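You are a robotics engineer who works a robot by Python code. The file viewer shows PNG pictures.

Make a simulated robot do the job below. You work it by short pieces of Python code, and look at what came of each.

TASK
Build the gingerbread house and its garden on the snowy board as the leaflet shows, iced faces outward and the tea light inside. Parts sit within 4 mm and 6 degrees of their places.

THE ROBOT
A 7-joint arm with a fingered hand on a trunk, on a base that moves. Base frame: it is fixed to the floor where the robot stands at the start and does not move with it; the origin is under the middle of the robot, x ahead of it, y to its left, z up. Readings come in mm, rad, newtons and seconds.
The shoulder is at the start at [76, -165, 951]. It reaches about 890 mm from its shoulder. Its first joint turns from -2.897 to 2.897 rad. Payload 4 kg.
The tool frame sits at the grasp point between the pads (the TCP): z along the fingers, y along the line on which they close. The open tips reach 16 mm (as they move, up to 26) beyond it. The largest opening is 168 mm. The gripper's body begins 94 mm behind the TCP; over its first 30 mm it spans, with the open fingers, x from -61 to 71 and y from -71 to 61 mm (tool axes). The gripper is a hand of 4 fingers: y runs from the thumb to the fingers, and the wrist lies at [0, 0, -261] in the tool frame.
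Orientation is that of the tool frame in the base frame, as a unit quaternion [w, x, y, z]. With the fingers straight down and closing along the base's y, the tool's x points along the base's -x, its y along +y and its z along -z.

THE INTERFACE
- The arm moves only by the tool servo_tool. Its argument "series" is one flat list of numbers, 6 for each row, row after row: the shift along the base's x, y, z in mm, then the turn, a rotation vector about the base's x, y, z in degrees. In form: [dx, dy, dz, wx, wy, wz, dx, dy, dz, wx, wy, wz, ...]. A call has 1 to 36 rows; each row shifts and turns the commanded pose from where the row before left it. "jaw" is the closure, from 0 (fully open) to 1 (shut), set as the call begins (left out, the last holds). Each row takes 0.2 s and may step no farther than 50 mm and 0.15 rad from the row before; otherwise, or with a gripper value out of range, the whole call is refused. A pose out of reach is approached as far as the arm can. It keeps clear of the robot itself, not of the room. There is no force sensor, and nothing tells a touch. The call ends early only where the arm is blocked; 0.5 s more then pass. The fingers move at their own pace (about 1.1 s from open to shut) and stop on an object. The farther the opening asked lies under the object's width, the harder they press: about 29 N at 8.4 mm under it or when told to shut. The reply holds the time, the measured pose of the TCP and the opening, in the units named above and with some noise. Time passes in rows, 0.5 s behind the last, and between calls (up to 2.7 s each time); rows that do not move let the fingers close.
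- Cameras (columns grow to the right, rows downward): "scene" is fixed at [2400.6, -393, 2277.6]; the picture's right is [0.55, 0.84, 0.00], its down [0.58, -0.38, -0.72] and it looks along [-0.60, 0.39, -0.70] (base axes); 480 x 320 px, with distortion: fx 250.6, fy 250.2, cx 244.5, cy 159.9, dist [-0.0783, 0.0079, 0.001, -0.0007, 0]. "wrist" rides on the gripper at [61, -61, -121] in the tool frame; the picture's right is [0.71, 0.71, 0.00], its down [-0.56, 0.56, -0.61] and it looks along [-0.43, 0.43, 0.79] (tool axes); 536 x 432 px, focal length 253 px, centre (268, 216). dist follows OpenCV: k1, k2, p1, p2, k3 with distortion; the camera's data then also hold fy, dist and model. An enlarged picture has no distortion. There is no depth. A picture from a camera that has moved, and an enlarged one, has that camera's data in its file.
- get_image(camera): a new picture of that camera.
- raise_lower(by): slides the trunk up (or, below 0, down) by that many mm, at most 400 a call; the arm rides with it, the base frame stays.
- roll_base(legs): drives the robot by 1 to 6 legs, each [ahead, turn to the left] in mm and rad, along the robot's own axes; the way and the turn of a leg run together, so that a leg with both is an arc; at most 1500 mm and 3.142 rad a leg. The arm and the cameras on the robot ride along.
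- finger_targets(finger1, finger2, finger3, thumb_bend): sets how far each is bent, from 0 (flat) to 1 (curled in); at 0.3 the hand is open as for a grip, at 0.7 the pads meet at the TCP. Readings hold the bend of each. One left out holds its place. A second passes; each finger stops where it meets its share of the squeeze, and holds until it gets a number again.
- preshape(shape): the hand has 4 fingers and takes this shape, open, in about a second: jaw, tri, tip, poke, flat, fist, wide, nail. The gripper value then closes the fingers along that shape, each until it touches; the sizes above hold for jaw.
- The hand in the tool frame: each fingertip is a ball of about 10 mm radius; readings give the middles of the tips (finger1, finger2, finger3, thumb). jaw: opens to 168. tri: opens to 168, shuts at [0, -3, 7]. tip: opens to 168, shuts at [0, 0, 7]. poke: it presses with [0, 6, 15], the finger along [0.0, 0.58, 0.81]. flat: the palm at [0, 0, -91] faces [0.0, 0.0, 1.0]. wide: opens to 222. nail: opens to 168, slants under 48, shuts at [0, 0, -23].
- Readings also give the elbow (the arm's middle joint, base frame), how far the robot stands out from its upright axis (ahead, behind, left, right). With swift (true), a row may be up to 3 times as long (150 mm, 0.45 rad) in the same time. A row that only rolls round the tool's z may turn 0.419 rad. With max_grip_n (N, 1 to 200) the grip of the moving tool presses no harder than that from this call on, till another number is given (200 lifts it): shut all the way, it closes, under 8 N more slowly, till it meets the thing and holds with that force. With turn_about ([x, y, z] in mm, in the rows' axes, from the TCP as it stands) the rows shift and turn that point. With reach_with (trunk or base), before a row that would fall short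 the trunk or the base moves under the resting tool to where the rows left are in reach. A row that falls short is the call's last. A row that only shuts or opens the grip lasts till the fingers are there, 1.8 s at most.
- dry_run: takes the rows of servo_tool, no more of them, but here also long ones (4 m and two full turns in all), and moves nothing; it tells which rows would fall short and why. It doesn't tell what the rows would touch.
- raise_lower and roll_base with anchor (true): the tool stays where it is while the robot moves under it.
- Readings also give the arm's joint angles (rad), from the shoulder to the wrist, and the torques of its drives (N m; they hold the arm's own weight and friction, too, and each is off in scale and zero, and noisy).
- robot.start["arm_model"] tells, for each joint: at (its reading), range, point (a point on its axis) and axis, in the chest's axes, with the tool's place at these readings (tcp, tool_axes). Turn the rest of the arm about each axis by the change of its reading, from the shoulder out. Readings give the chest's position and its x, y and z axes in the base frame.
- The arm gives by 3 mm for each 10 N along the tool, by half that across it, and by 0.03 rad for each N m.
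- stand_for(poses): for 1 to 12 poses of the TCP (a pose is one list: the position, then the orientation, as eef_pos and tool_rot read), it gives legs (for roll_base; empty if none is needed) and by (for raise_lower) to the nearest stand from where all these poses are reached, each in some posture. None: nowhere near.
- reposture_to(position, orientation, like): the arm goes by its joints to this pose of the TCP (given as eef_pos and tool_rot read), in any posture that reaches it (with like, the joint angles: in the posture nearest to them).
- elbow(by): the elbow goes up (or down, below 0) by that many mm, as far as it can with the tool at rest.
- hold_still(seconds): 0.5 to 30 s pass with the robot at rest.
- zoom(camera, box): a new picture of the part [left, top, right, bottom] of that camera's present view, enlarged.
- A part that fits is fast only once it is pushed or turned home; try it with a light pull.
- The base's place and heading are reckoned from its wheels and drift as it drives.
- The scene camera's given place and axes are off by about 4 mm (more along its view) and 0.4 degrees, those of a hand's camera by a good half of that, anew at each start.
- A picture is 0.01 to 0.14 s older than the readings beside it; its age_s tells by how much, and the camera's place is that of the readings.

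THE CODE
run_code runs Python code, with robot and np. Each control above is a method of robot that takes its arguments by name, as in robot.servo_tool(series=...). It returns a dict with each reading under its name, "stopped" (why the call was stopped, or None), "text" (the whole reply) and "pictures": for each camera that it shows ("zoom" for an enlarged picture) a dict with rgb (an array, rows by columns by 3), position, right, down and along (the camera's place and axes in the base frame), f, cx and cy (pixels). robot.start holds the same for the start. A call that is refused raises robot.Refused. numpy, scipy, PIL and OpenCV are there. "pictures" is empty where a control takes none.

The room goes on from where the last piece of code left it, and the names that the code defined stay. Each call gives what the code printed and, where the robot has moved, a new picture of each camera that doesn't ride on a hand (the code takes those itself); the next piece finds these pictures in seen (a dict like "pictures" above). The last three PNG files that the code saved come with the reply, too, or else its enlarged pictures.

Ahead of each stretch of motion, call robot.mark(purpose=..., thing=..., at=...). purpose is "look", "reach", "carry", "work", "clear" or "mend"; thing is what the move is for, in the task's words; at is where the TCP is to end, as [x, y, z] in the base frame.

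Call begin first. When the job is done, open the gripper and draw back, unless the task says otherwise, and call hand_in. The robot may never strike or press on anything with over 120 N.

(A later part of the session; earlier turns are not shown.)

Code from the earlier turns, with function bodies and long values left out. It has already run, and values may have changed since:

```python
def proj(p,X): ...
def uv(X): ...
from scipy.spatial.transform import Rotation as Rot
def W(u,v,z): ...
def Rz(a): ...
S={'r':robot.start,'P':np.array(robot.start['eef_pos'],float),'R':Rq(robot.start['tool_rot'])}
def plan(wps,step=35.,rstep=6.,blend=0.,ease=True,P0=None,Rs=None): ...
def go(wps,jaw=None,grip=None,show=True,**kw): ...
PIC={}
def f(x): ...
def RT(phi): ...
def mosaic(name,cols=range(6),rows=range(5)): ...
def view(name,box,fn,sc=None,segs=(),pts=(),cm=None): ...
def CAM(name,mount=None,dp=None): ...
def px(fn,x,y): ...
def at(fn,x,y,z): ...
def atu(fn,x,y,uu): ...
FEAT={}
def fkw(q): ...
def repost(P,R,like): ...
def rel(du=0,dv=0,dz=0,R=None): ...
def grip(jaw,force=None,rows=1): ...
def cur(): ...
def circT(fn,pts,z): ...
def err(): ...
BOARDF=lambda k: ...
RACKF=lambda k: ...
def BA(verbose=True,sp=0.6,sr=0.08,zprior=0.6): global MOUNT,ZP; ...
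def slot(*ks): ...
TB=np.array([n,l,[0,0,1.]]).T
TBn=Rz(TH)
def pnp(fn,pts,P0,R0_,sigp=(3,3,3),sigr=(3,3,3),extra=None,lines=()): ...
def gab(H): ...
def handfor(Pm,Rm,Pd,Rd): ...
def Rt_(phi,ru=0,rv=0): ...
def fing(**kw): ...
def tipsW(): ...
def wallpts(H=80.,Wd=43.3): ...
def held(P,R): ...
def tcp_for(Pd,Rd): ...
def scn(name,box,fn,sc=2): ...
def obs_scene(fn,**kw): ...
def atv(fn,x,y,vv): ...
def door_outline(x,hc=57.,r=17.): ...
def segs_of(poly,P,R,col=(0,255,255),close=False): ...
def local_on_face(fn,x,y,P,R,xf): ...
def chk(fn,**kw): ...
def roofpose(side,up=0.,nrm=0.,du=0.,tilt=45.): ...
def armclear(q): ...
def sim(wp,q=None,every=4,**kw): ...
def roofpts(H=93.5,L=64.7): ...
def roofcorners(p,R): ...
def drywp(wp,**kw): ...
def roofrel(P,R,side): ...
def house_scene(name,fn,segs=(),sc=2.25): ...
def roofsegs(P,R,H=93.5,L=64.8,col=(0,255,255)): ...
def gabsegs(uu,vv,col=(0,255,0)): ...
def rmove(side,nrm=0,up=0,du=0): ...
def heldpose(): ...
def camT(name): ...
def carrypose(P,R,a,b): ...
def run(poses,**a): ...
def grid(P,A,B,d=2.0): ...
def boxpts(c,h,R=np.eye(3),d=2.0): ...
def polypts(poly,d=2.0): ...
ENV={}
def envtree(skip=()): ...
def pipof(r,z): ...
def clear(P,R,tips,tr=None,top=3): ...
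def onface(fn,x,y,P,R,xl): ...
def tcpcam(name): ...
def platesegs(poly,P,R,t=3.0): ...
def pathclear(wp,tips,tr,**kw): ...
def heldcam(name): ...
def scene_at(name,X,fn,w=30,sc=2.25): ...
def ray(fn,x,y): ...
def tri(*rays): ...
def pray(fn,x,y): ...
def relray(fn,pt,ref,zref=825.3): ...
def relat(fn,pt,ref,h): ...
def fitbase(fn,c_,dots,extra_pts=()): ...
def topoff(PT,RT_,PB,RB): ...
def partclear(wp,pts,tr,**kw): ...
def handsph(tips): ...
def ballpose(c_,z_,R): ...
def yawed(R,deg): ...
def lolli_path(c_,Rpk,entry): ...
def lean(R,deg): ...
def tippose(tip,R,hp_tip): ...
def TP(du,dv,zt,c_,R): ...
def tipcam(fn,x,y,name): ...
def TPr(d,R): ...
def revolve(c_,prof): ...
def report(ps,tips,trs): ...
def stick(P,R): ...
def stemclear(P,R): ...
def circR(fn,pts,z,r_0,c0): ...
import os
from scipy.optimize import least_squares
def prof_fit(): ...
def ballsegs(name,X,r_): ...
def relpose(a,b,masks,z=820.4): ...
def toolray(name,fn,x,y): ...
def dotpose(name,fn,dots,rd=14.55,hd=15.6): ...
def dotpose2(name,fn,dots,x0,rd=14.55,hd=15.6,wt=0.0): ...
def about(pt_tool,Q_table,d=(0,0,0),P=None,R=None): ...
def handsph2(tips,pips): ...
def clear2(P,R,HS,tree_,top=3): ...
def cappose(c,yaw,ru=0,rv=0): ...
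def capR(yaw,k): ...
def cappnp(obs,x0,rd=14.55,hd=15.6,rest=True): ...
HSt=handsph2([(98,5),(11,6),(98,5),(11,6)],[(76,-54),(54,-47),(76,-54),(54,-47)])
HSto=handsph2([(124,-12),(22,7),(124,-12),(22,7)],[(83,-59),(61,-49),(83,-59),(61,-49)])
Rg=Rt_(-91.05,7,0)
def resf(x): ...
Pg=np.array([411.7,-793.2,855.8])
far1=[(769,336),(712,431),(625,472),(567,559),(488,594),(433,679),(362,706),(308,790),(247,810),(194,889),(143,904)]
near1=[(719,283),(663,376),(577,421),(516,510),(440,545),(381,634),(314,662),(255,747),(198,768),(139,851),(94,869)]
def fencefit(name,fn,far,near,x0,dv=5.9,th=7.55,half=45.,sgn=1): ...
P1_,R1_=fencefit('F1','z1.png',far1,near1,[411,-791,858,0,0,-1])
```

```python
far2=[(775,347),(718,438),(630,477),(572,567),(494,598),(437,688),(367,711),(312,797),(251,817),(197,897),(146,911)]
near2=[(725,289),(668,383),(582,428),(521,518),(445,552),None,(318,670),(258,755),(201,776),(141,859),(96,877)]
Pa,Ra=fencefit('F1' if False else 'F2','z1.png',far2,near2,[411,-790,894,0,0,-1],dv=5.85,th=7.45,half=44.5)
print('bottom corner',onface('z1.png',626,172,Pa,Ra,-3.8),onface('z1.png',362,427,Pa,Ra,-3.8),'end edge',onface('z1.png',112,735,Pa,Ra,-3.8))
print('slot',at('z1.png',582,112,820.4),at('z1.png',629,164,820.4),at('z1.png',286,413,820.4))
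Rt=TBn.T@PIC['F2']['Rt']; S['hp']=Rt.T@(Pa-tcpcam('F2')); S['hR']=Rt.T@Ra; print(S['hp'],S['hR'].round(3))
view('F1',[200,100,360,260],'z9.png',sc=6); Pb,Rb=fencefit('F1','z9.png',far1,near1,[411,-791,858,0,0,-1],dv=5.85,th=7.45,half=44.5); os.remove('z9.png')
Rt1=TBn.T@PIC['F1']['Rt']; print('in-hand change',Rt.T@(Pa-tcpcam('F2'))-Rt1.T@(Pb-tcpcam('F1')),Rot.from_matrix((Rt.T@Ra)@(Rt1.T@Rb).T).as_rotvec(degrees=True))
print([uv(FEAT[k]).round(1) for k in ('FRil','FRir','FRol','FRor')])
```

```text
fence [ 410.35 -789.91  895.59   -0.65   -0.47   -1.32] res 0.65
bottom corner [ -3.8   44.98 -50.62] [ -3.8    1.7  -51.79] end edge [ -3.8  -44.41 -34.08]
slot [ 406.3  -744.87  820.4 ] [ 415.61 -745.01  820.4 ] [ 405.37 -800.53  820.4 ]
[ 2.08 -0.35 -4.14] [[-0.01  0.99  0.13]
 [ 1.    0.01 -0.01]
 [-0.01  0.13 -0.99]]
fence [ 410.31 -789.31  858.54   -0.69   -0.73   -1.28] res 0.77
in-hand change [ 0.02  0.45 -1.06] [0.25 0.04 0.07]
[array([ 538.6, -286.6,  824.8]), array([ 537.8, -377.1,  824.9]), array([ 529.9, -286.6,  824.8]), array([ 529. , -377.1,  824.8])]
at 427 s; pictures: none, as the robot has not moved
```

```python
Ptrue=np.array([410.8,-789.3,859.0]); Rtrue=Rz(-1.0)
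dP=Rb.T@(Ptrue-Pb); dR=Rb.T@Rtrue   # correction from the fitted to the true fence frame
def fence_true(P,R): return P+R@dP,R@dR
Pt,Rt_f=fence_true(Pa,Ra); S['hp']=Rt.T@(Pt-tcpcam('F2')); S['hR']=Rt.T@Rt_f
def heldpose(c,Q):
    Rt_t=Q@S['hR'].T; return np.array(c,float)-Rt_t@S['hp'],TBn@Rt_t
HF=50.6
Ph,Rh=heldpose([533.8,-331.85,825.3+HF+6],Rz(-0.58)); print(Ph,Rot.from_matrix(TBn.T@Rh@S['R'].T@TBn).as_rotvec(degrees=True))
del ENV['fence1']; tra=envtree(skip=('board','cap'))
fpts=boxpts((0,0,-HF/2),(4,45,HF/2),d=4)
def partcl(P_,R_,pts,tree_):
    Rt_t=TBn.T@R_; X=P_+Rt_t@S['hp']+pts@(Rt_t@S['hR']).T; d,i=tree_[0].query(X); j=d.argmin(); return round(float(d[j]),1),str(tree_[1][i[j]])
wps=[(W(440,-790,912),S['R'],22),(W(545,-700,922),Rh,42),(W(580,-560,915),Rh,45),(W(566,-430,895),Rh,42),(TB@(Ph+[5,-12,6]),Rh,30),(TB@Ph,Rh,9)]
ps=plan(wps,blend=1.2); print(len(ps))
for P_,R_ in ps: print(uv(P_).round(),clear2(uv(P_),R_,HSt,tra,2),partcl(uv(P_),R_,fpts,tra))
q_=sim(wps,blend=1.2)
```

```text
[ 533.65 -333.45  877.08] [-0.27 -0.28  0.61]
19
[ 415. -793.  895.] [(31.5, 'f1 dist 0.0', 'fence2'), (41.8, 'f3 dist 0.0', 'capdown')] (16.8, 'capdown')
[ 425. -790.  901.] [(38.7, 'f1 dist 0.0', 'fence2'), (49.7, 'f3 dist 0.0', 'capdown')] (28.7, 'capdown')
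[ 445. -780.  908.] [(52.4, 'f1 dist 0.0', 'fence2'), (62.8, 'f3 dist 0.0', 'capdown')] (33.3, 'fence2')
[ 471. -762.  914.] [(71.2, 'f4 dist 0.1', 'fence2'), (72.6, 'f1 dist 0.0', 'fence2')] (51.6, 'fence2')
[ 501. -737.  918.] [(81.1, 'f4 dist 0.1', 'fence2'), (97.0, 'f1 dist 0.0', 'fence2')] (81.5, 'fence2')
[ 528. -707.  920.] [(73.3, 'cam', 'leaflet'), (99.3, 'f4 dist 0.3', 'fence2')] (107.8, 'fence2')
[ 548. -672.  920.] [(44.3, 'cam', 'leaflet'), (102.0, 'body', 'leaflet')] (127.5, 'fence2')
[ 562. -632.  919.] [(25.4, 'cam', 'leaflet'), (82.0, 'body', 'leaflet')] (133.8, 'leaflet')
[ 571. -589.  916.] [(31.8, 'cam', 'leaflet'), (69.4, 'body', 'leaflet')] (111.8, 'leaflet')
[ 575. -548.  912.] [(37.1, 'cam', 'leaflet'), (66.3, 'body', 'leaflet')] (99.1, 'leaflet')
[ 574. -507.  907.] [(38.9, 'cam', 'leaflet'), (65.5, 'body', 'leaflet')] (94.8, 'leaflet')
[ 569. -468.  901.] [(38.0, 'cam', 'leaflet'), (54.7, 'f1 dist 0.0', 'roof-1')] (88.1, 'leaflet')
[ 563. -432.  895.] [(35.4, 'cam', 'leaflet'), (42.2, 'f1 dist 0.1', 'roof-1')] (76.2, 'roof-1')
[ 556. -400.  891.] [(31.3, 'cam', 'leaflet'), (33.7, 'f1 dist 0.0', 'lolliR')] (50.7, 'lolliR')
[ 548. -373.  887.] [(25.9, 'cam', 'leaflet'), (37.2, 'f1 dist 0.0', 'lolliR')] (30.2, 'lolliR')
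[ 541. -353.  883.] [(21.9, 'cam', 'leaflet'), (32.3, 'body', 'leaflet')] (23.5, 'lolliR')
[ 536. -340.  880.] [(19.5, 'cam', 'leaflet'), (28.0, 'body', 'leaflet')] (26.1, 'lolliR')
[ 534. -335.  878.] [(18.9, 'cam', 'leaflet'), (26.0, 'body', 'leaflet')] (28.1, 'lolliR')
[ 533. -333.  877.] [(18.7, 'cam', 'leaflet'), (25.2, 'body', 'leaflet')] (28.7, 'lolliR')
0 [ 415.35 -792.51  894.51] [-0.03  1.35  0.37  1.99 -0.05  0.89 -1.25] 0.0 leaflet 147
4 [ 501.49 -736.91  917.87] [-0.17  1.23  0.34  1.95 -0.11  0.95 -0.96] 0.0 leaflet 149
8 [ 570.74 -589.4   915.99] [-0.45  1.15  0.27  2.06 -0.15  0.88 -0.57] 0.0 leaflet 115
12 [ 563.49 -432.04  895.49] [-0.75  1.1   0.22  2.23 -0.15  0.73 -0.23] 0.0 leaflet 101
16 [ 536.05 -339.78  879.88] [-0.94  1.05  0.21  2.31 -0.14  0.62 -0.01] 0.0 leaflet 73
end [ 533.47 -333.33  877.08] [-0.95  1.04  0.22  2.32 -0.14  0.61  0.01] 0.0 71
at 427 s; pictures: none, as the robot has not moved
```

```python
run(ps)
mosaic('F3',cols=range(1,5),rows=range(0,4))
view('F3',[0,0,536,432],'z1.png',sc=2)
view('F3',[200,100,360,260],'z2.png',sc=6)
print(tcpcam('F3'),cur(),uv(S['P']),S['r']['fingertips'],S['r']['joint torques'])
```

```text
t 431.3 pos [617.4, -115.7, 877.9] err [-0.67  1.89  0.82] rot err [0.21 0.18 0.26] w 3.5 stop None q [-0.949, 1.037, 0.213, 2.318, -0.148, 0.613, 0.009] trunk [-585.0, 5.0]
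[ 534.76 -332.12  877.54] [ 533.53 -331.33  877.9 ] [ 533.47 -333.33  877.08] [[97.5, 0.2, 5.2], [-0.3, 10.9, 6.8], [-98.2, 0.2, 5.0], [-0.4, -11.3, 6.5]] [0.18, -0.09, -8.93, -3.99, -0.4, -0.09, 0.02]
at 431 s; pictures: scene, z1.png, z2.png
```

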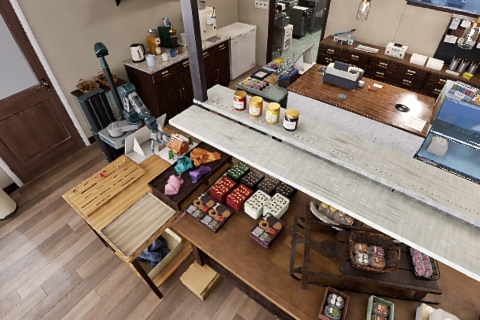

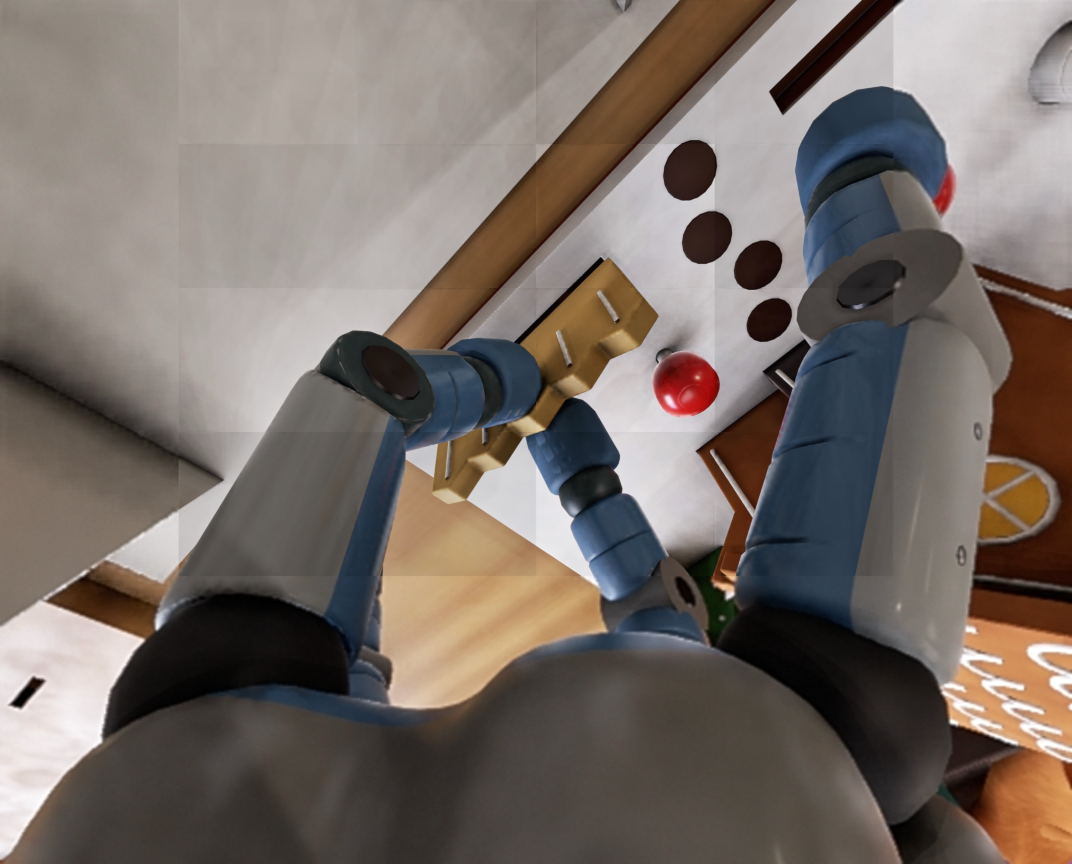

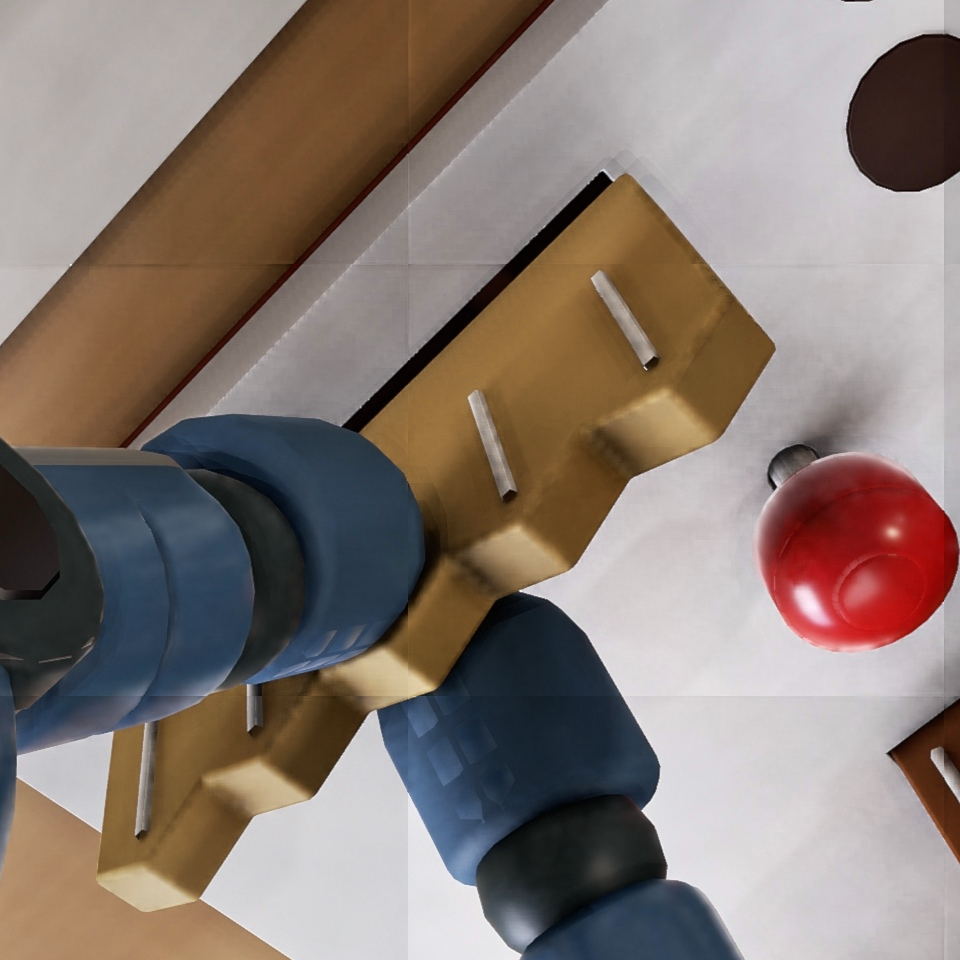

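```python
view('F3',[370,20,430,70],'z3.png',sc=14)
Pt,Rt_f=heldcam('F3'); print('fence top centre',Pt,Rot.from_matrix(Rt_f).as_rotvec(degrees=True))
cs=[Pt+Rt_f@[sx*4,sy*45,-HF] for sx in(-1,1) for sy in (1,-1)]; print(np.round(cs,2))
a=at('z2.png',605,169,825.3); b=at('z2.png',343,426,825.3); print('slot corner',a,'edge',b,'yaw',np.degrees(np.arctan2(-(a-b)[0],(a-b)[1])))
zb=cs[0][2]; print('corner seen',at('z2.png',626,172,zb),'edge seen',at('z2.png',361,429,zb))
print('FL corners',at('z1.png',769,92,825.3),at('z1.png',783,115,825.3),uv(FEAT['FLor']),uv(FEAT['FRol']))
print('board edges',at('z2.png',20,779,825.3),at('z2.png',290,958,825.3),at('z2.png',210,414,825.3),at('z2.png',600,6,825.3))
view('F3',[280,115,330,155],'z2.png',sc=20,pts=[TB@c_ for c_ in cs[:1]])
```

```text
fence top centre [ 534.91 -330.54  882.36] [ 0.26  0.09 -0.32]
[[ 531.08 -285.29  831.97]
 [ 530.58 -375.29  831.56]
 [ 539.08 -285.33  831.96]
 [ 538.58 -375.33  831.55]]
slot corner [ 531.31 -287.9   825.3 ] edge [ 530.9  -332.41  825.3 ] yaw -0.5206746058078533
corner seen [ 531.13 -286.28  831.97] edge seen [ 530.64 -329.39  831.97]
FL corners [ 531.89 -219.06  825.3 ] [ 540.52 -218.99  825.3 ] [ 530.44 -217.51  824.85] [ 529.87 -286.58  824.81]
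board edges [ 534.13 -403.52  825.3 ] [ 587.1  -403.85  825.3 ] [ 517.47 -342.64  825.3 ] [ 517.5  -276.63  825.3 ]
at 431 s; pictures: z3.png, z2.png
```

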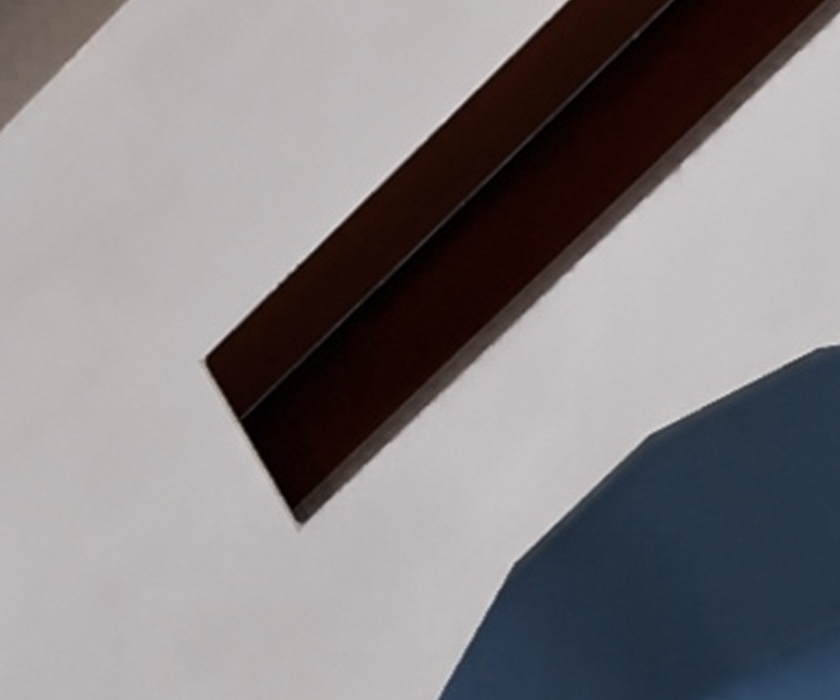

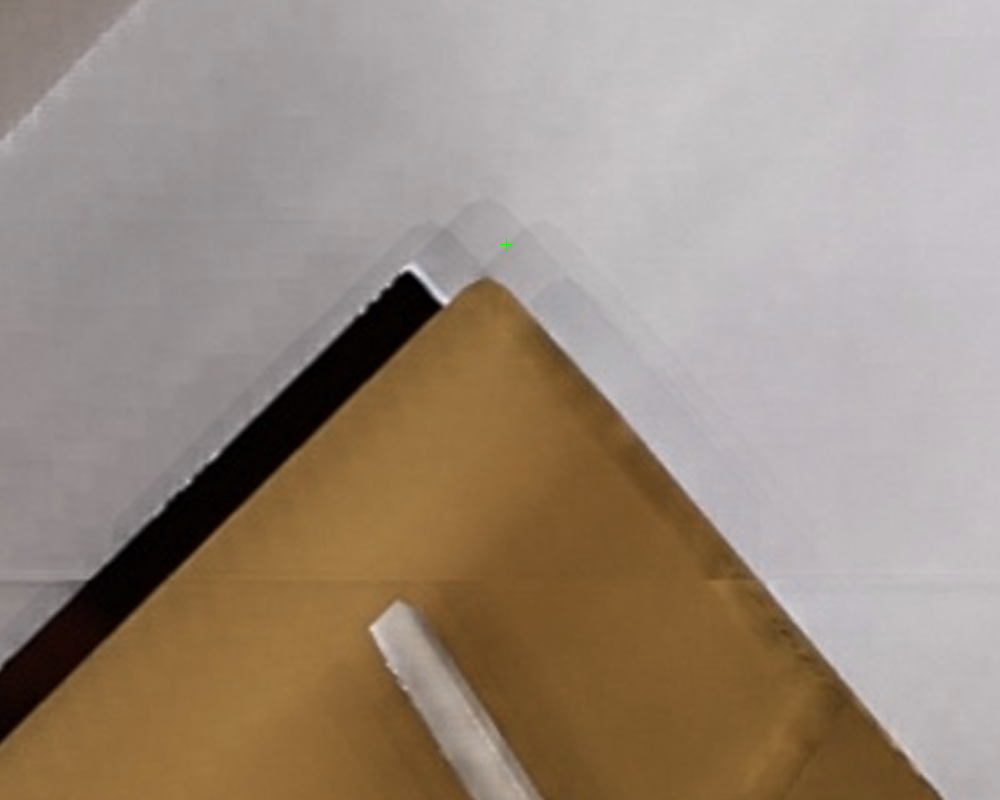

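```python
run([rel(0.7,-1.7,-2),rel(1.0,-2.4,-4.3)])
mosaic('F4',cols=range(2,5),rows=range(0,4))
Pt,Rt_f=heldcam('F4'); cs=[Pt+Rt_f@[sx*4,sy*45,-HF] for sx in(-1,1) for sy in (1,-1)]; print(np.round(cs,2))
view('F4',[250,115,330,180],'z1.png',sc=13)
print(tcpcam('F4'),cur(),uv(S['P']))
```

```text
t 432.1 pos [621.4, -118.4, 872.2] err [ 1.53  1.06 -0.58] rot err [0.21 0.18 0.26] w 3.5 stop None q [-0.941, 1.035, 0.232, 2.316, -0.147, 0.595, 0.0] trunk [-585.0, 5.0]
[[ 532.46 -287.54  825.77]
 [ 531.96 -377.54  825.36]
 [ 540.46 -287.59  825.76]
 [ 539.96 -377.58  825.35]]
[ 536.14 -334.37  871.34] [ 536.28 -335.3   872.2 ] [ 534.47 -335.73  872.78]
at 432 s; pictures: scene, z1.png
```

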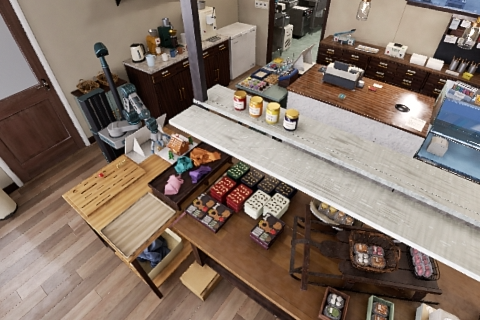

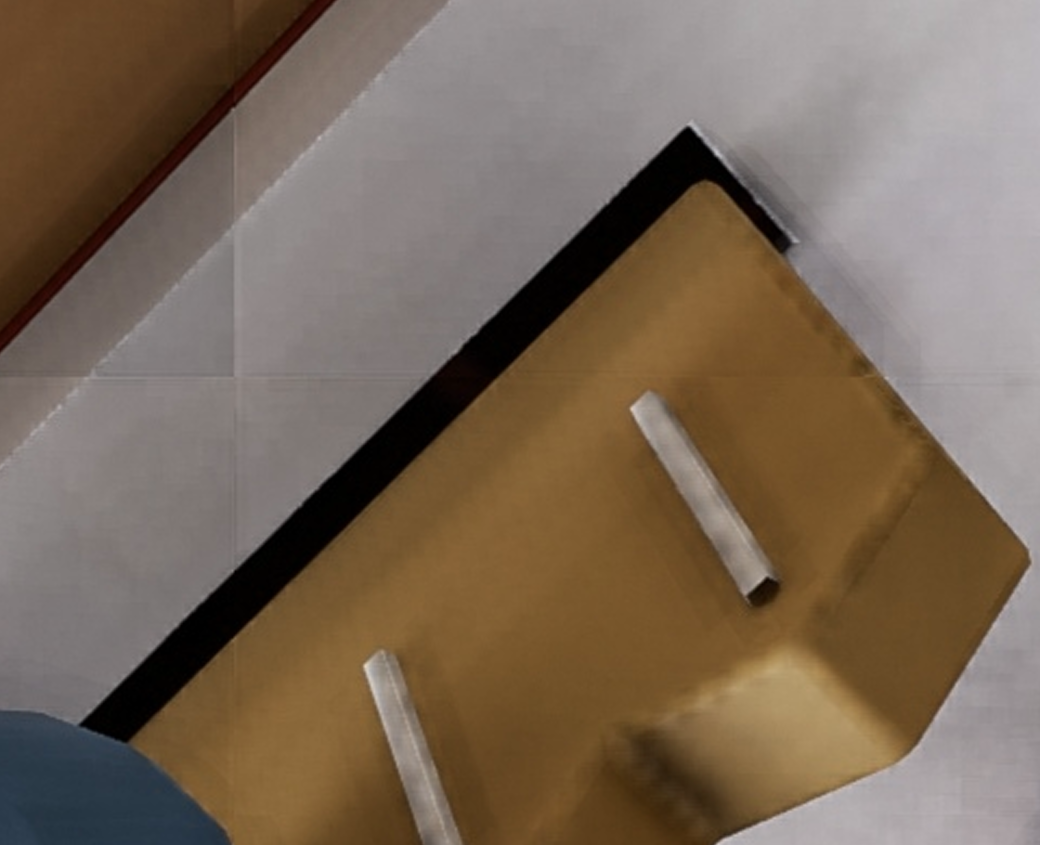

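```python
view('F4',[370,20,430,70],'z3.png',sc=14)
a=at('z1.png',691,123,825.3); a2=at('z1.png',799,243,825.3); b=at('z1.png',80,724,825.3); print('slot',a,a2,b)
for zb in (825.8,827,828): print(zb,at('z1.png',708,173,zb),at('z1.png',129,741,zb))
mk=[(330,60,400,150),(385,20,440,70)]
p=relpose('F3','F4',[(320,60,400,180),(380,10,450,60),(240,130,300,175)],z=825.3)
```

```text
slot [ 529.99 -287.25  825.3 ] [ 538.94 -287.25  825.3 ] [ 529.61 -333.29  825.3 ]
825.8 [ 532.42 -288.28  825.8 ] [ 532.21 -332.01  825.8 ]
827 [ 532.01 -288.27  827.  ] [ 531.8  -331.69  827.  ]
828 [ 531.68 -288.25  828.  ] [ 531.46 -331.43  828.  ]
F3 F4 7 cam shift [ 1.46  3.3  -7.41] rot [-1.15 -0.95 -0.65] tcp shift [ 1.94 -0.59 -5.64] res 0.25
at 432 s; pictures: z3.png
```

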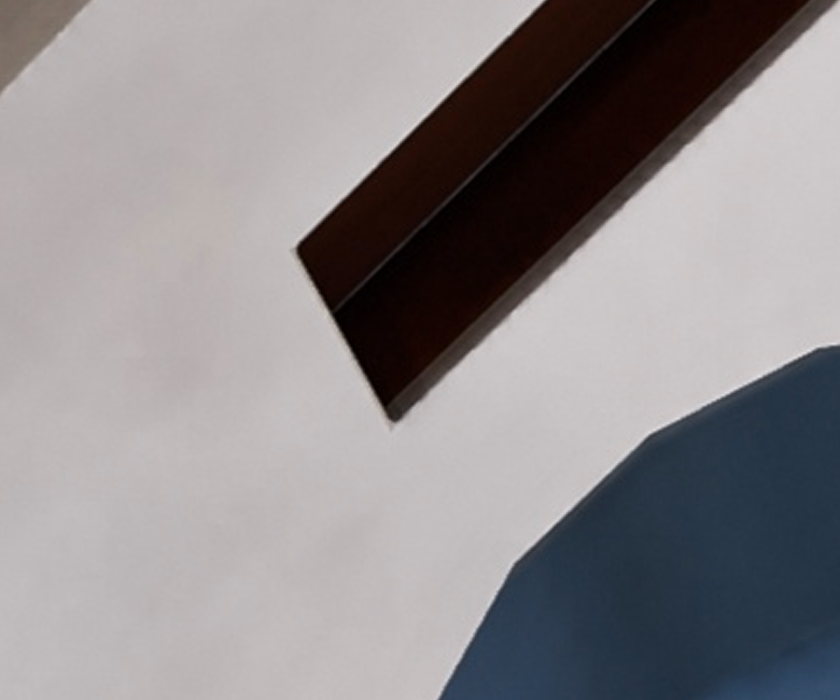

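```python
fl=at('z3.png',296,247,825.3); print(fl, np.linalg.norm(fl-a))
view('F3',[370,20,430,70],'z9.png',sc=14); fl3=at('z9.png',204,359,825.3)
view('F3',[280,115,330,155],'z9.png',sc=20); a3=at('z9.png',408,266,825.3); print(fl3,a3,np.linalg.norm(fl3-a3)); os.remove('z9.png')
print(uv(CAM('F3')['position']),uv(CAM('F4')['position']))
print('FL-FR by FEAT',np.linalg.norm(FEAT['FLor']-FEAT['FRol']))
```

```text
[ 530.45 -218.46  825.3 ] 68.79172052430329
[ 531.76 -218.93  825.3 ] [ 531.15 -288.18  825.3 ] 69.24551284948355
[ 471.95 -283.55 1006.77] [ 473.32 -285.8  1000.57]
FL-FR by FEAT 69.08258970743988
at 432 s; pictures: none, as the robot has not moved
```

```python
run([rel(-1.6,0.3,0)])
def fenceview(nm):
    mosaic(nm,cols=range(2,5),rows=range(0,3))
    Pt,Rt_f=heldcam(nm); print('bottom z near/far',(Pt+Rt_f@[0,45,-HF])[2].round(2),(Pt+Rt_f@[0,-45,-HF])[2].round(2))
    view(nm,[250,115,330,180],'z1.png',sc=13)
    print(tcpcam(nm),cur(),uv(S['P']),S['r']['joint torques'])
fenceview('F5')
```

```text
t 432.6 pos [619.0, -117.9, 873.6] err [0.73 1.86 0.82] rot err [0.24 0.02 0.25] w 3.5 stop None q [-0.944, 1.038, 0.227, 2.321, -0.147, 0.595, 0.0] trunk [-585.0, 5.0]
bottom z near/far 825.34 824.97
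[ 533.66 -333.99  870.93] [ 534.23 -333.96  873.6 ] [ 532.87 -335.43  872.78] [-0.72, 0.15, -8.93, -3.97, -0.25, -0.04, 0.03]
at 433 s; pictures: scene, z1.png
```

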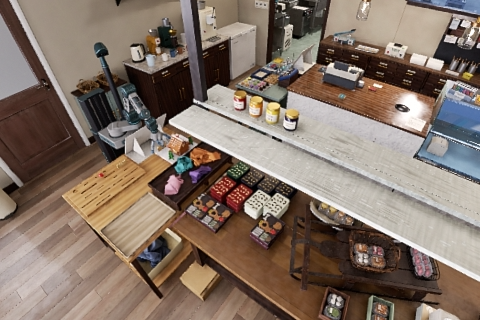

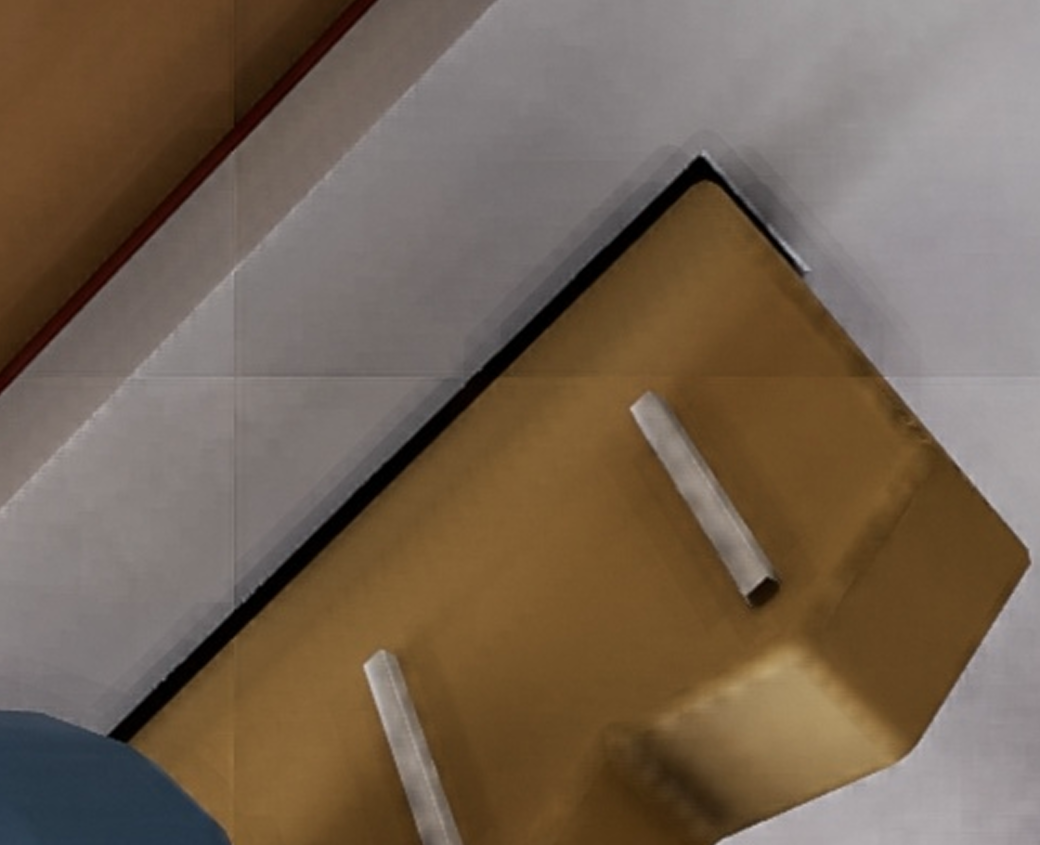

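```python
run([rel(0,-0.1,-1.5),rel(0,-0.2,-3.5),rel(0,-0.2,-6)])
fenceview('F6')
view('F6',[200,100,360,260],'z2.png',sc=6)
```

```text
t 433.7 pos [618.8, -117.4, 867.5] err [0.46 2.55 0.72] rot err [0.21 0.18 0.26] w 3.5 stop None q [-0.942, 1.037, 0.243, 2.327, -0.145, 0.576, -0.003] trunk [-585.0, 5.0]
bottom z near/far 821.97 821.55
[ 533.16 -333.75  867.54] [ 534.22 -333.42  867.5 ] [ 532.87 -335.63  866.78] [-0.43, -0.2, -8.93, -3.95, -0.32, 0.07, 0.08]
at 434 s; pictures: scene, z1.png, z2.png
```

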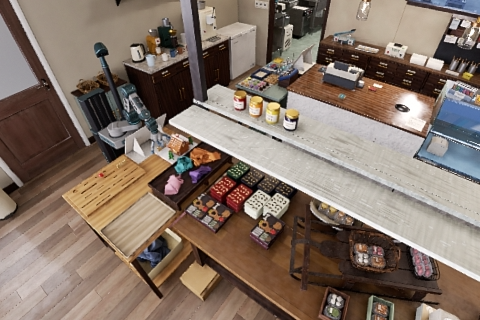

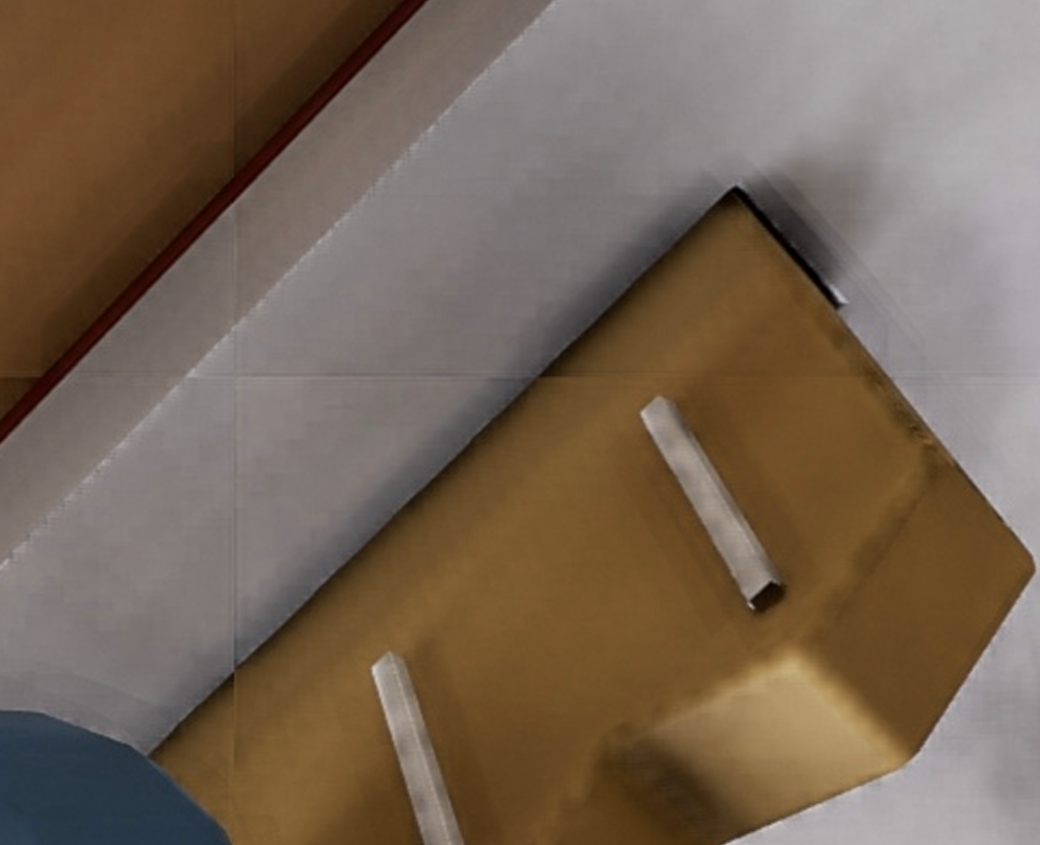

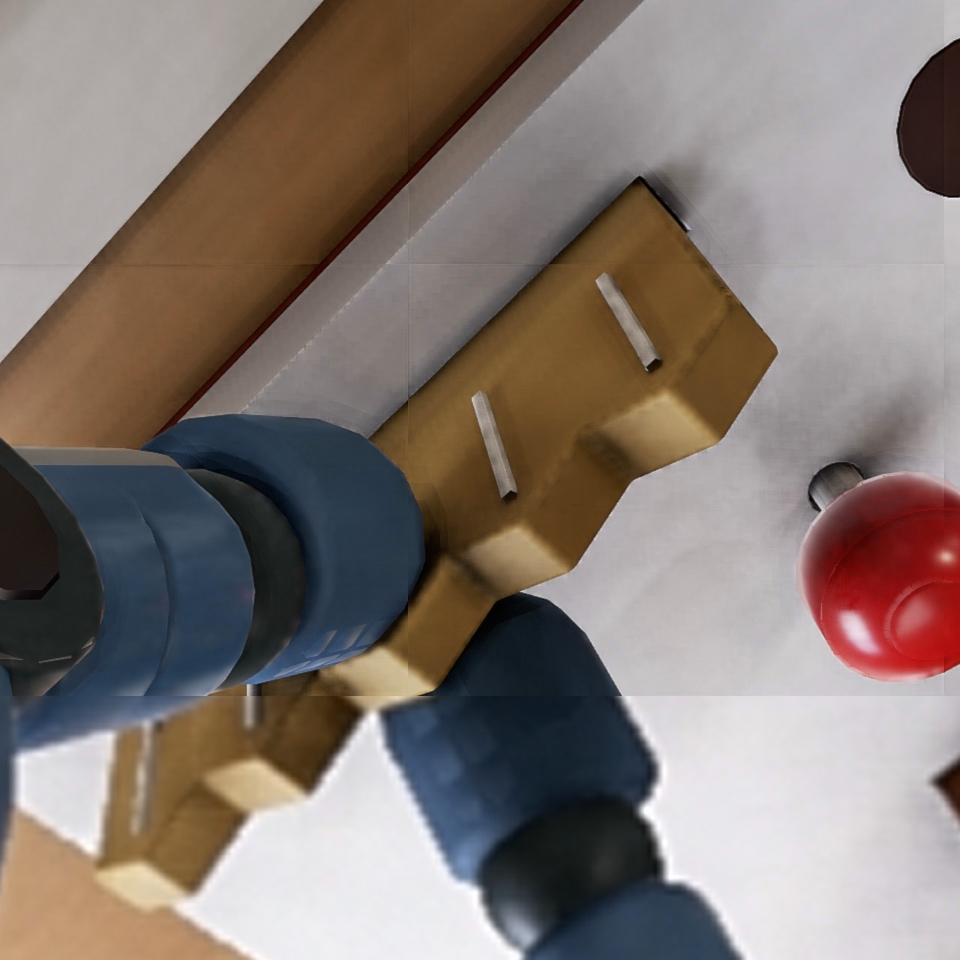

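```python
view('F4',[370,20,430,70],'z9.png',sc=14); e=at('z9.png',394,421,825.3); print(e,atu('z9.png',340,306,e[0]+0.05)); zf=atu('z9.png',340,306,e[0]+0.05)[2]; os.remove('z9.png')
dz=-(821.2-max(zf,807)+0.8); print('dz',dz)
go([rel(0.2,-0.2,dz)+(3.2,)])
fenceview('F7')
mosaic('F7',cols=range(2,5),rows=range(0,4)); view('F7',[200,100,360,260],'z2.png',sc=6)
```

```text
[ 539.09 -218.5   825.3 ] [ 539.14 -212.01  809.42]
dz -12.57734355744201
t 435.1 pos [618.0, -118.4, 855.4] err [-0.6   1.66  1.19] rot err [0.15 0.07 0.42] w 3.5 stop None q [-0.939, 1.033, 0.283, 2.332, -0.14, 0.529, -0.01] trunk [-585.0, 5.0]
bottom z near/far 809.05 808.78
[ 534.17 -333.86  854.69] [ 533.12 -334.06  855.4 ] [ 533.07 -335.83  854.21] [0.09, -0.29, -8.13, -3.06, -0.06, 0.01, 0.07]
at 435 s; pictures: scene, z1.png, z2.png
```

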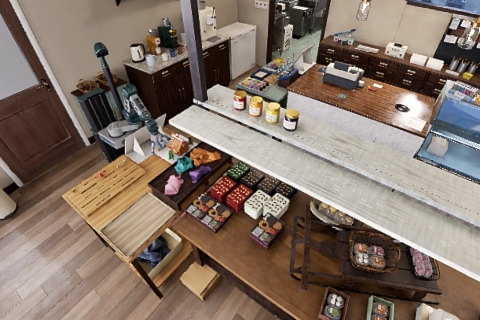

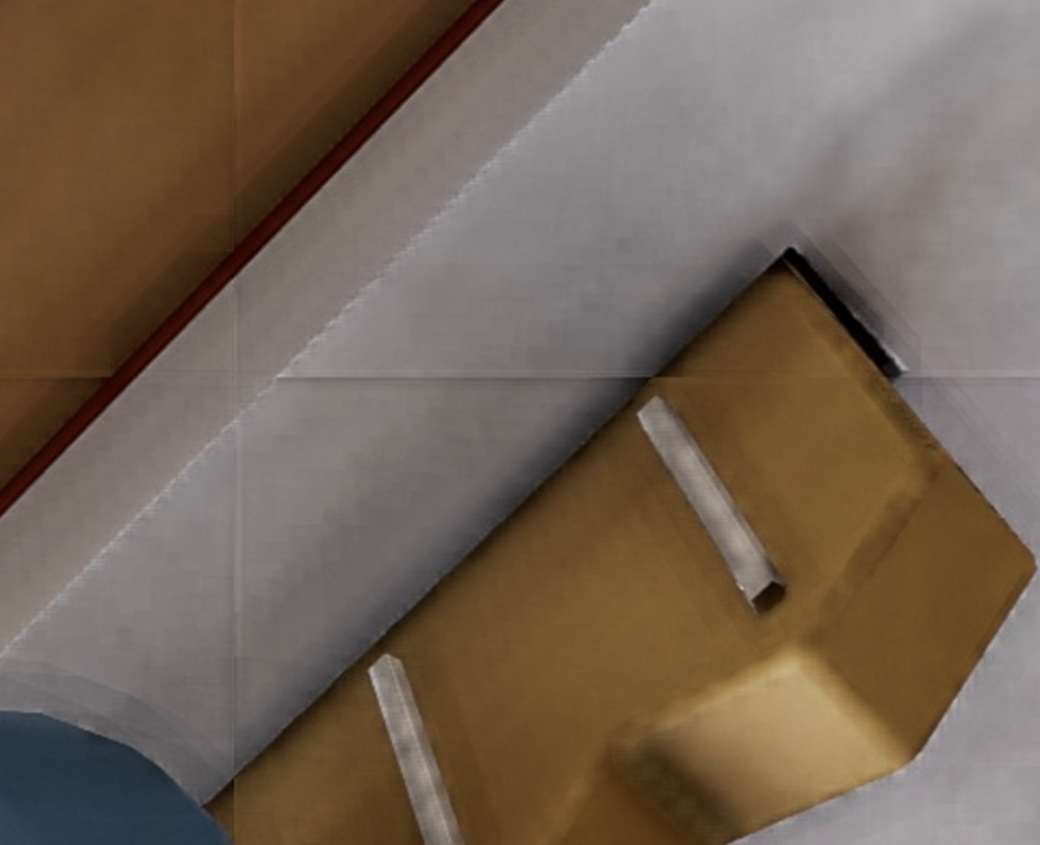

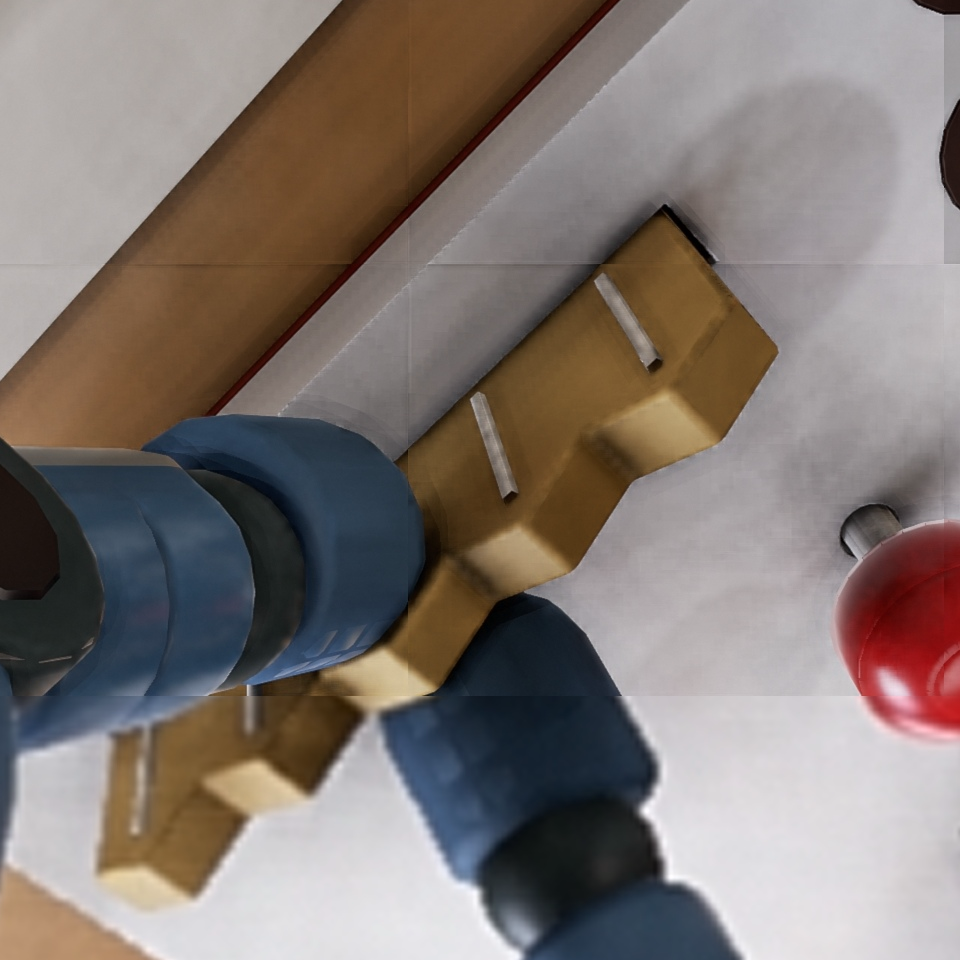

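```python
view('sm',[0,0,480,320],'z9.png',2.25)
print('tray',[at('z9.png',535,668,z).round() for z in (850,870,900)],[at('z9.png',860,420,z).round() for z in (850,870,900)]); os.remove('z9.png')
ENV['fenceR']=boxpts((533.8,-331.85,842.5),(4,45,17.5)); tra=envtree(skip=('board','cap'))
HSc=handsph2([(124,-12),(40,7),(124,-12),(40,7)],[(83,-59),(70,-52),(83,-59),(70,-52)])
Rc=RT(-274); Pc=np.array([378.8,-844.2,839.3]); R_=S['R']; P_=uv(S['P'])
wps=[(TB@(P_+[1,-1,30]),R_,14),(W(566,-420,898),R_,36),(W(596,-560,925),Rt_(-118,4,0),44),(W(585,-720,935),Rt_(-175,0,0),44),(W(470,-830,925),RT(-238),44),(TB@(Pc+[6,-1,62]),Rc,36),(TB@(Pc+[0,0,42]),Rc,18)]
ps=plan(wps,rstep=8.3,blend=1.0); print(len(ps))
for k,(P_,R_) in enumerate(ps): print(uv(P_).round(),clear2(uv(P_),R_,HSto if k<8 else HSc,tra,2))
q_=sim(wps,rstep=8.3,blend=1.0)
```

```text
tray [array([ 772., -684.,  850.]), array([ 790., -691.,  870.]), array([ 818., -703.,  900.])] [array([ 775., -382.,  850.]), array([ 793., -394.,  870.]), array([ 820., -412.,  900.])]
31
[ 533. -336.  857.] [(7.4, 'f2 dist 0.0', 'fenceR'), (8.6, 'f4 dist 0.0', 'fenceR')]
[ 533. -336.  865.] [(7.6, 'f2 dist 0.0', 'fenceR'), (8.4, 'f4 dist 0.0', 'fenceR')]
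[ 536. -342.  877.] [(8.7, 'f4 dist 0.0', 'fenceR'), (12.2, 'f2 dist 0.0', 'fenceR')]
[ 542. -359.  886.] [(11.2, 'f4 dist 0.0', 'fenceR'), (22.0, 'cam', 'leaflet')]
[ 553. -387.  893.] [(17.3, 'f4 dist 0.0', 'fenceR'), (28.2, 'cam', 'leaflet')]
[ 564. -423.  899.] [(33.8, 'f1 dist 0.1', 'roof-1'), (37.3, 'cam', 'leaflet')]
[ 574. -461.  906.] [(32.9, 'f1 dist 0.0', 'roof-1'), (48.2, 'cam', 'leaflet')]
[ 583. -502.  914.] [(62.1, 'f1 dist 0.0', 'topR'), (63.5, 'cam', 'leaflet')]
[ 590. -540.  921.] [(62.9, 'f1 dist 0.0', 'topR'), (80.3, 'cam', 'leaflet')]
[ 594. -571.  925.] [(85.4, 'f4 prox', 'leaflet'), (85.7, 'body', 'leaflet')]
[ 593. -596.  927.] [(87.8, 'f4 prox', 'leaflet'), (89.3, 'body', 'leaflet')]
[ 592. -619.  929.] [(92.1, 'f4 prox', 'leaflet'), (94.8, 'body', 'leaflet')]
[ 590. -642.  930.] [(94.5, 'f3 dist 0.0', 'fence2'), (99.6, 'f4 prox', 'leaflet')]
[ 589. -665.  932.] [(90.4, 'f3 dist 0.0', 'fence2'), (110.1, 'f4 prox', 'leaflet')]
[ 587. -688.  933.] [(88.7, 'f3 dist 0.0', 'fence2'), (123.4, 'f4 prox', 'leaflet')]
[ 583. -709.  934.] [(87.0, 'f3 dist 0.0', 'fence2'), (136.4, 'f4 prox', 'leaflet')]
[ 574. -727.  934.] [(83.4, 'f3 dist 0.0', 'fence2'), (146.7, 'f4 prox', 'leaflet')]
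[ 561. -742.  933.] [(78.6, 'f3 dist 0.0', 'fence2'), (153.3, 'f4 dist 0.0', 'fence2')]
[ 546. -757.  932.] [(75.0, 'f3 dist 0.0', 'fence2'), (144.4, 'f4 dist 0.0', 'fence2')]
[ 531. -771.  930.] [(72.8, 'f3 dist 0.0', 'fence2'), (136.9, 'f4 dist 0.0', 'fence2')]
[ 516. -785.  929.] [(71.4, 'f3 dist 0.0', 'fence2'), (118.6, 'f2 dist 0.1', 'capdown')]
[ 502. -799.  928.] [(70.1, 'f3 dist 0.0', 'fence2'), (101.8, 'f2 dist 0.1', 'capdown')]
[ 487. -813.  926.] [(69.1, 'f3 dist 0.0', 'fence2'), (86.7, 'f2 dist 0.0', 'capdown')]
[ 470. -825.  924.] [(66.9, 'f3 dist 0.0', 'fence2'), (72.7, 'f2 dist 0.0', 'capdown')]
[ 453. -832.  920.] [(59.4, 'f2 dist 0.0', 'capdown'), (63.2, 'f3 dist 0.0', 'fence2')]
[ 434. -836.  915.] [(48.2, 'f2 dist 0.0', 'capdown'), (58.2, 'f3 dist 0.0', 'fence2')]
[ 414. -840.  910.] [(41.3, 'f2 dist 0.0', 'capdown'), (53.3, 'f3 dist 0.0', 'fence2')]
[ 397. -842.  903.] [(37.4, 'f2 dist 0.0', 'capdown'), (47.3, 'f3 dist 0.0', 'fence2')]
[ 385. -844.  893.] [(33.4, 'f2 dist 0.0', 'capdown'), (39.6, 'f3 dist 0.0', 'fence2')]
[ 380. -844.  885.] [(30.1, 'f2 dist 0.0', 'capdown'), (31.5, 'f4 dist 0.0', 'capdown')]
[ 379. -844.  881.] [(27.8, 'f4 dist 0.0', 'capdown'), (28.0, 'f2 dist 0.0', 'capdown')]
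0 [ 533.16 -335.93  857.4 ] [-0.94  1.03  0.28  2.33 -0.14  0.53 -0.01] 0.0 leaflet 71
4 [ 553.14 -387.39  892.65] [-0.83  1.06  0.2   2.27 -0.15  0.69 -0.11] 0.0 leaflet 91
8 [ 590.35 -539.91  920.61] [-0.58  1.11  0.27  2.04 -0.1   0.87 -0.01] 0.0 leaflet 128
12 [ 590.15 -641.98  930.14] [-0.44  1.15  0.34  1.89 -0.05  0.93  0.34] 0.0 leaflet 149
16 [ 574.37 -727.18  933.9 ] [-0.32  1.17  0.42  1.76 -0.    0.97  0.73] 0.0 leaflet 154
20 [ 516.45 -785.15  929.05] [-0.25  1.29  0.42  1.76  0.    0.95  1.1 ] 0.0 leaflet 152
24 [ 452.85 -832.13  920.12] [-0.16  1.4   0.45  1.77  0.    0.93  1.49] 0.0 leaflet 149
28 [ 385.17 -843.89  893.14] [-0.13  1.53  0.46  1.85  0.    0.83  1.79] 0.0 leaflet 148
end [ 378.67 -843.92  881.3 ] [-0.13  1.55  0.48  1.87  0.    0.79  1.8 ] 0.0 148
at 435 s; pictures: none, as the robot has not moved
```

```python
robot.mark(purpose='clear',thing='fence',at=list(map(float,wps[0][0])))
grip(1-24/168)
mosaic('F8',cols=range(2,5),rows=range(0,4)); view('F8',[200,100,360,260],'z1.png',sc=6)
```

```text
t 436.4 pos [619.0, -118.0, 853.1] err [ 0.4   2.06 -1.11] rot err [0.31 0.11 0.26] w 26.0 stop None q [-0.939, 1.031, 0.286, 2.332, -0.14, 0.525, -0.01] trunk [-585.0, 5.0]
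   tips [[121.2, 0.1, -10.3], [0.9, 21.8, 6.1], [-122.1, -0.5, -11.3], [-0.1, -21.8, 5.9]] [0.07, 0.64, 0.06, 0.64]
at 436 s; pictures: scene, z1.png
```

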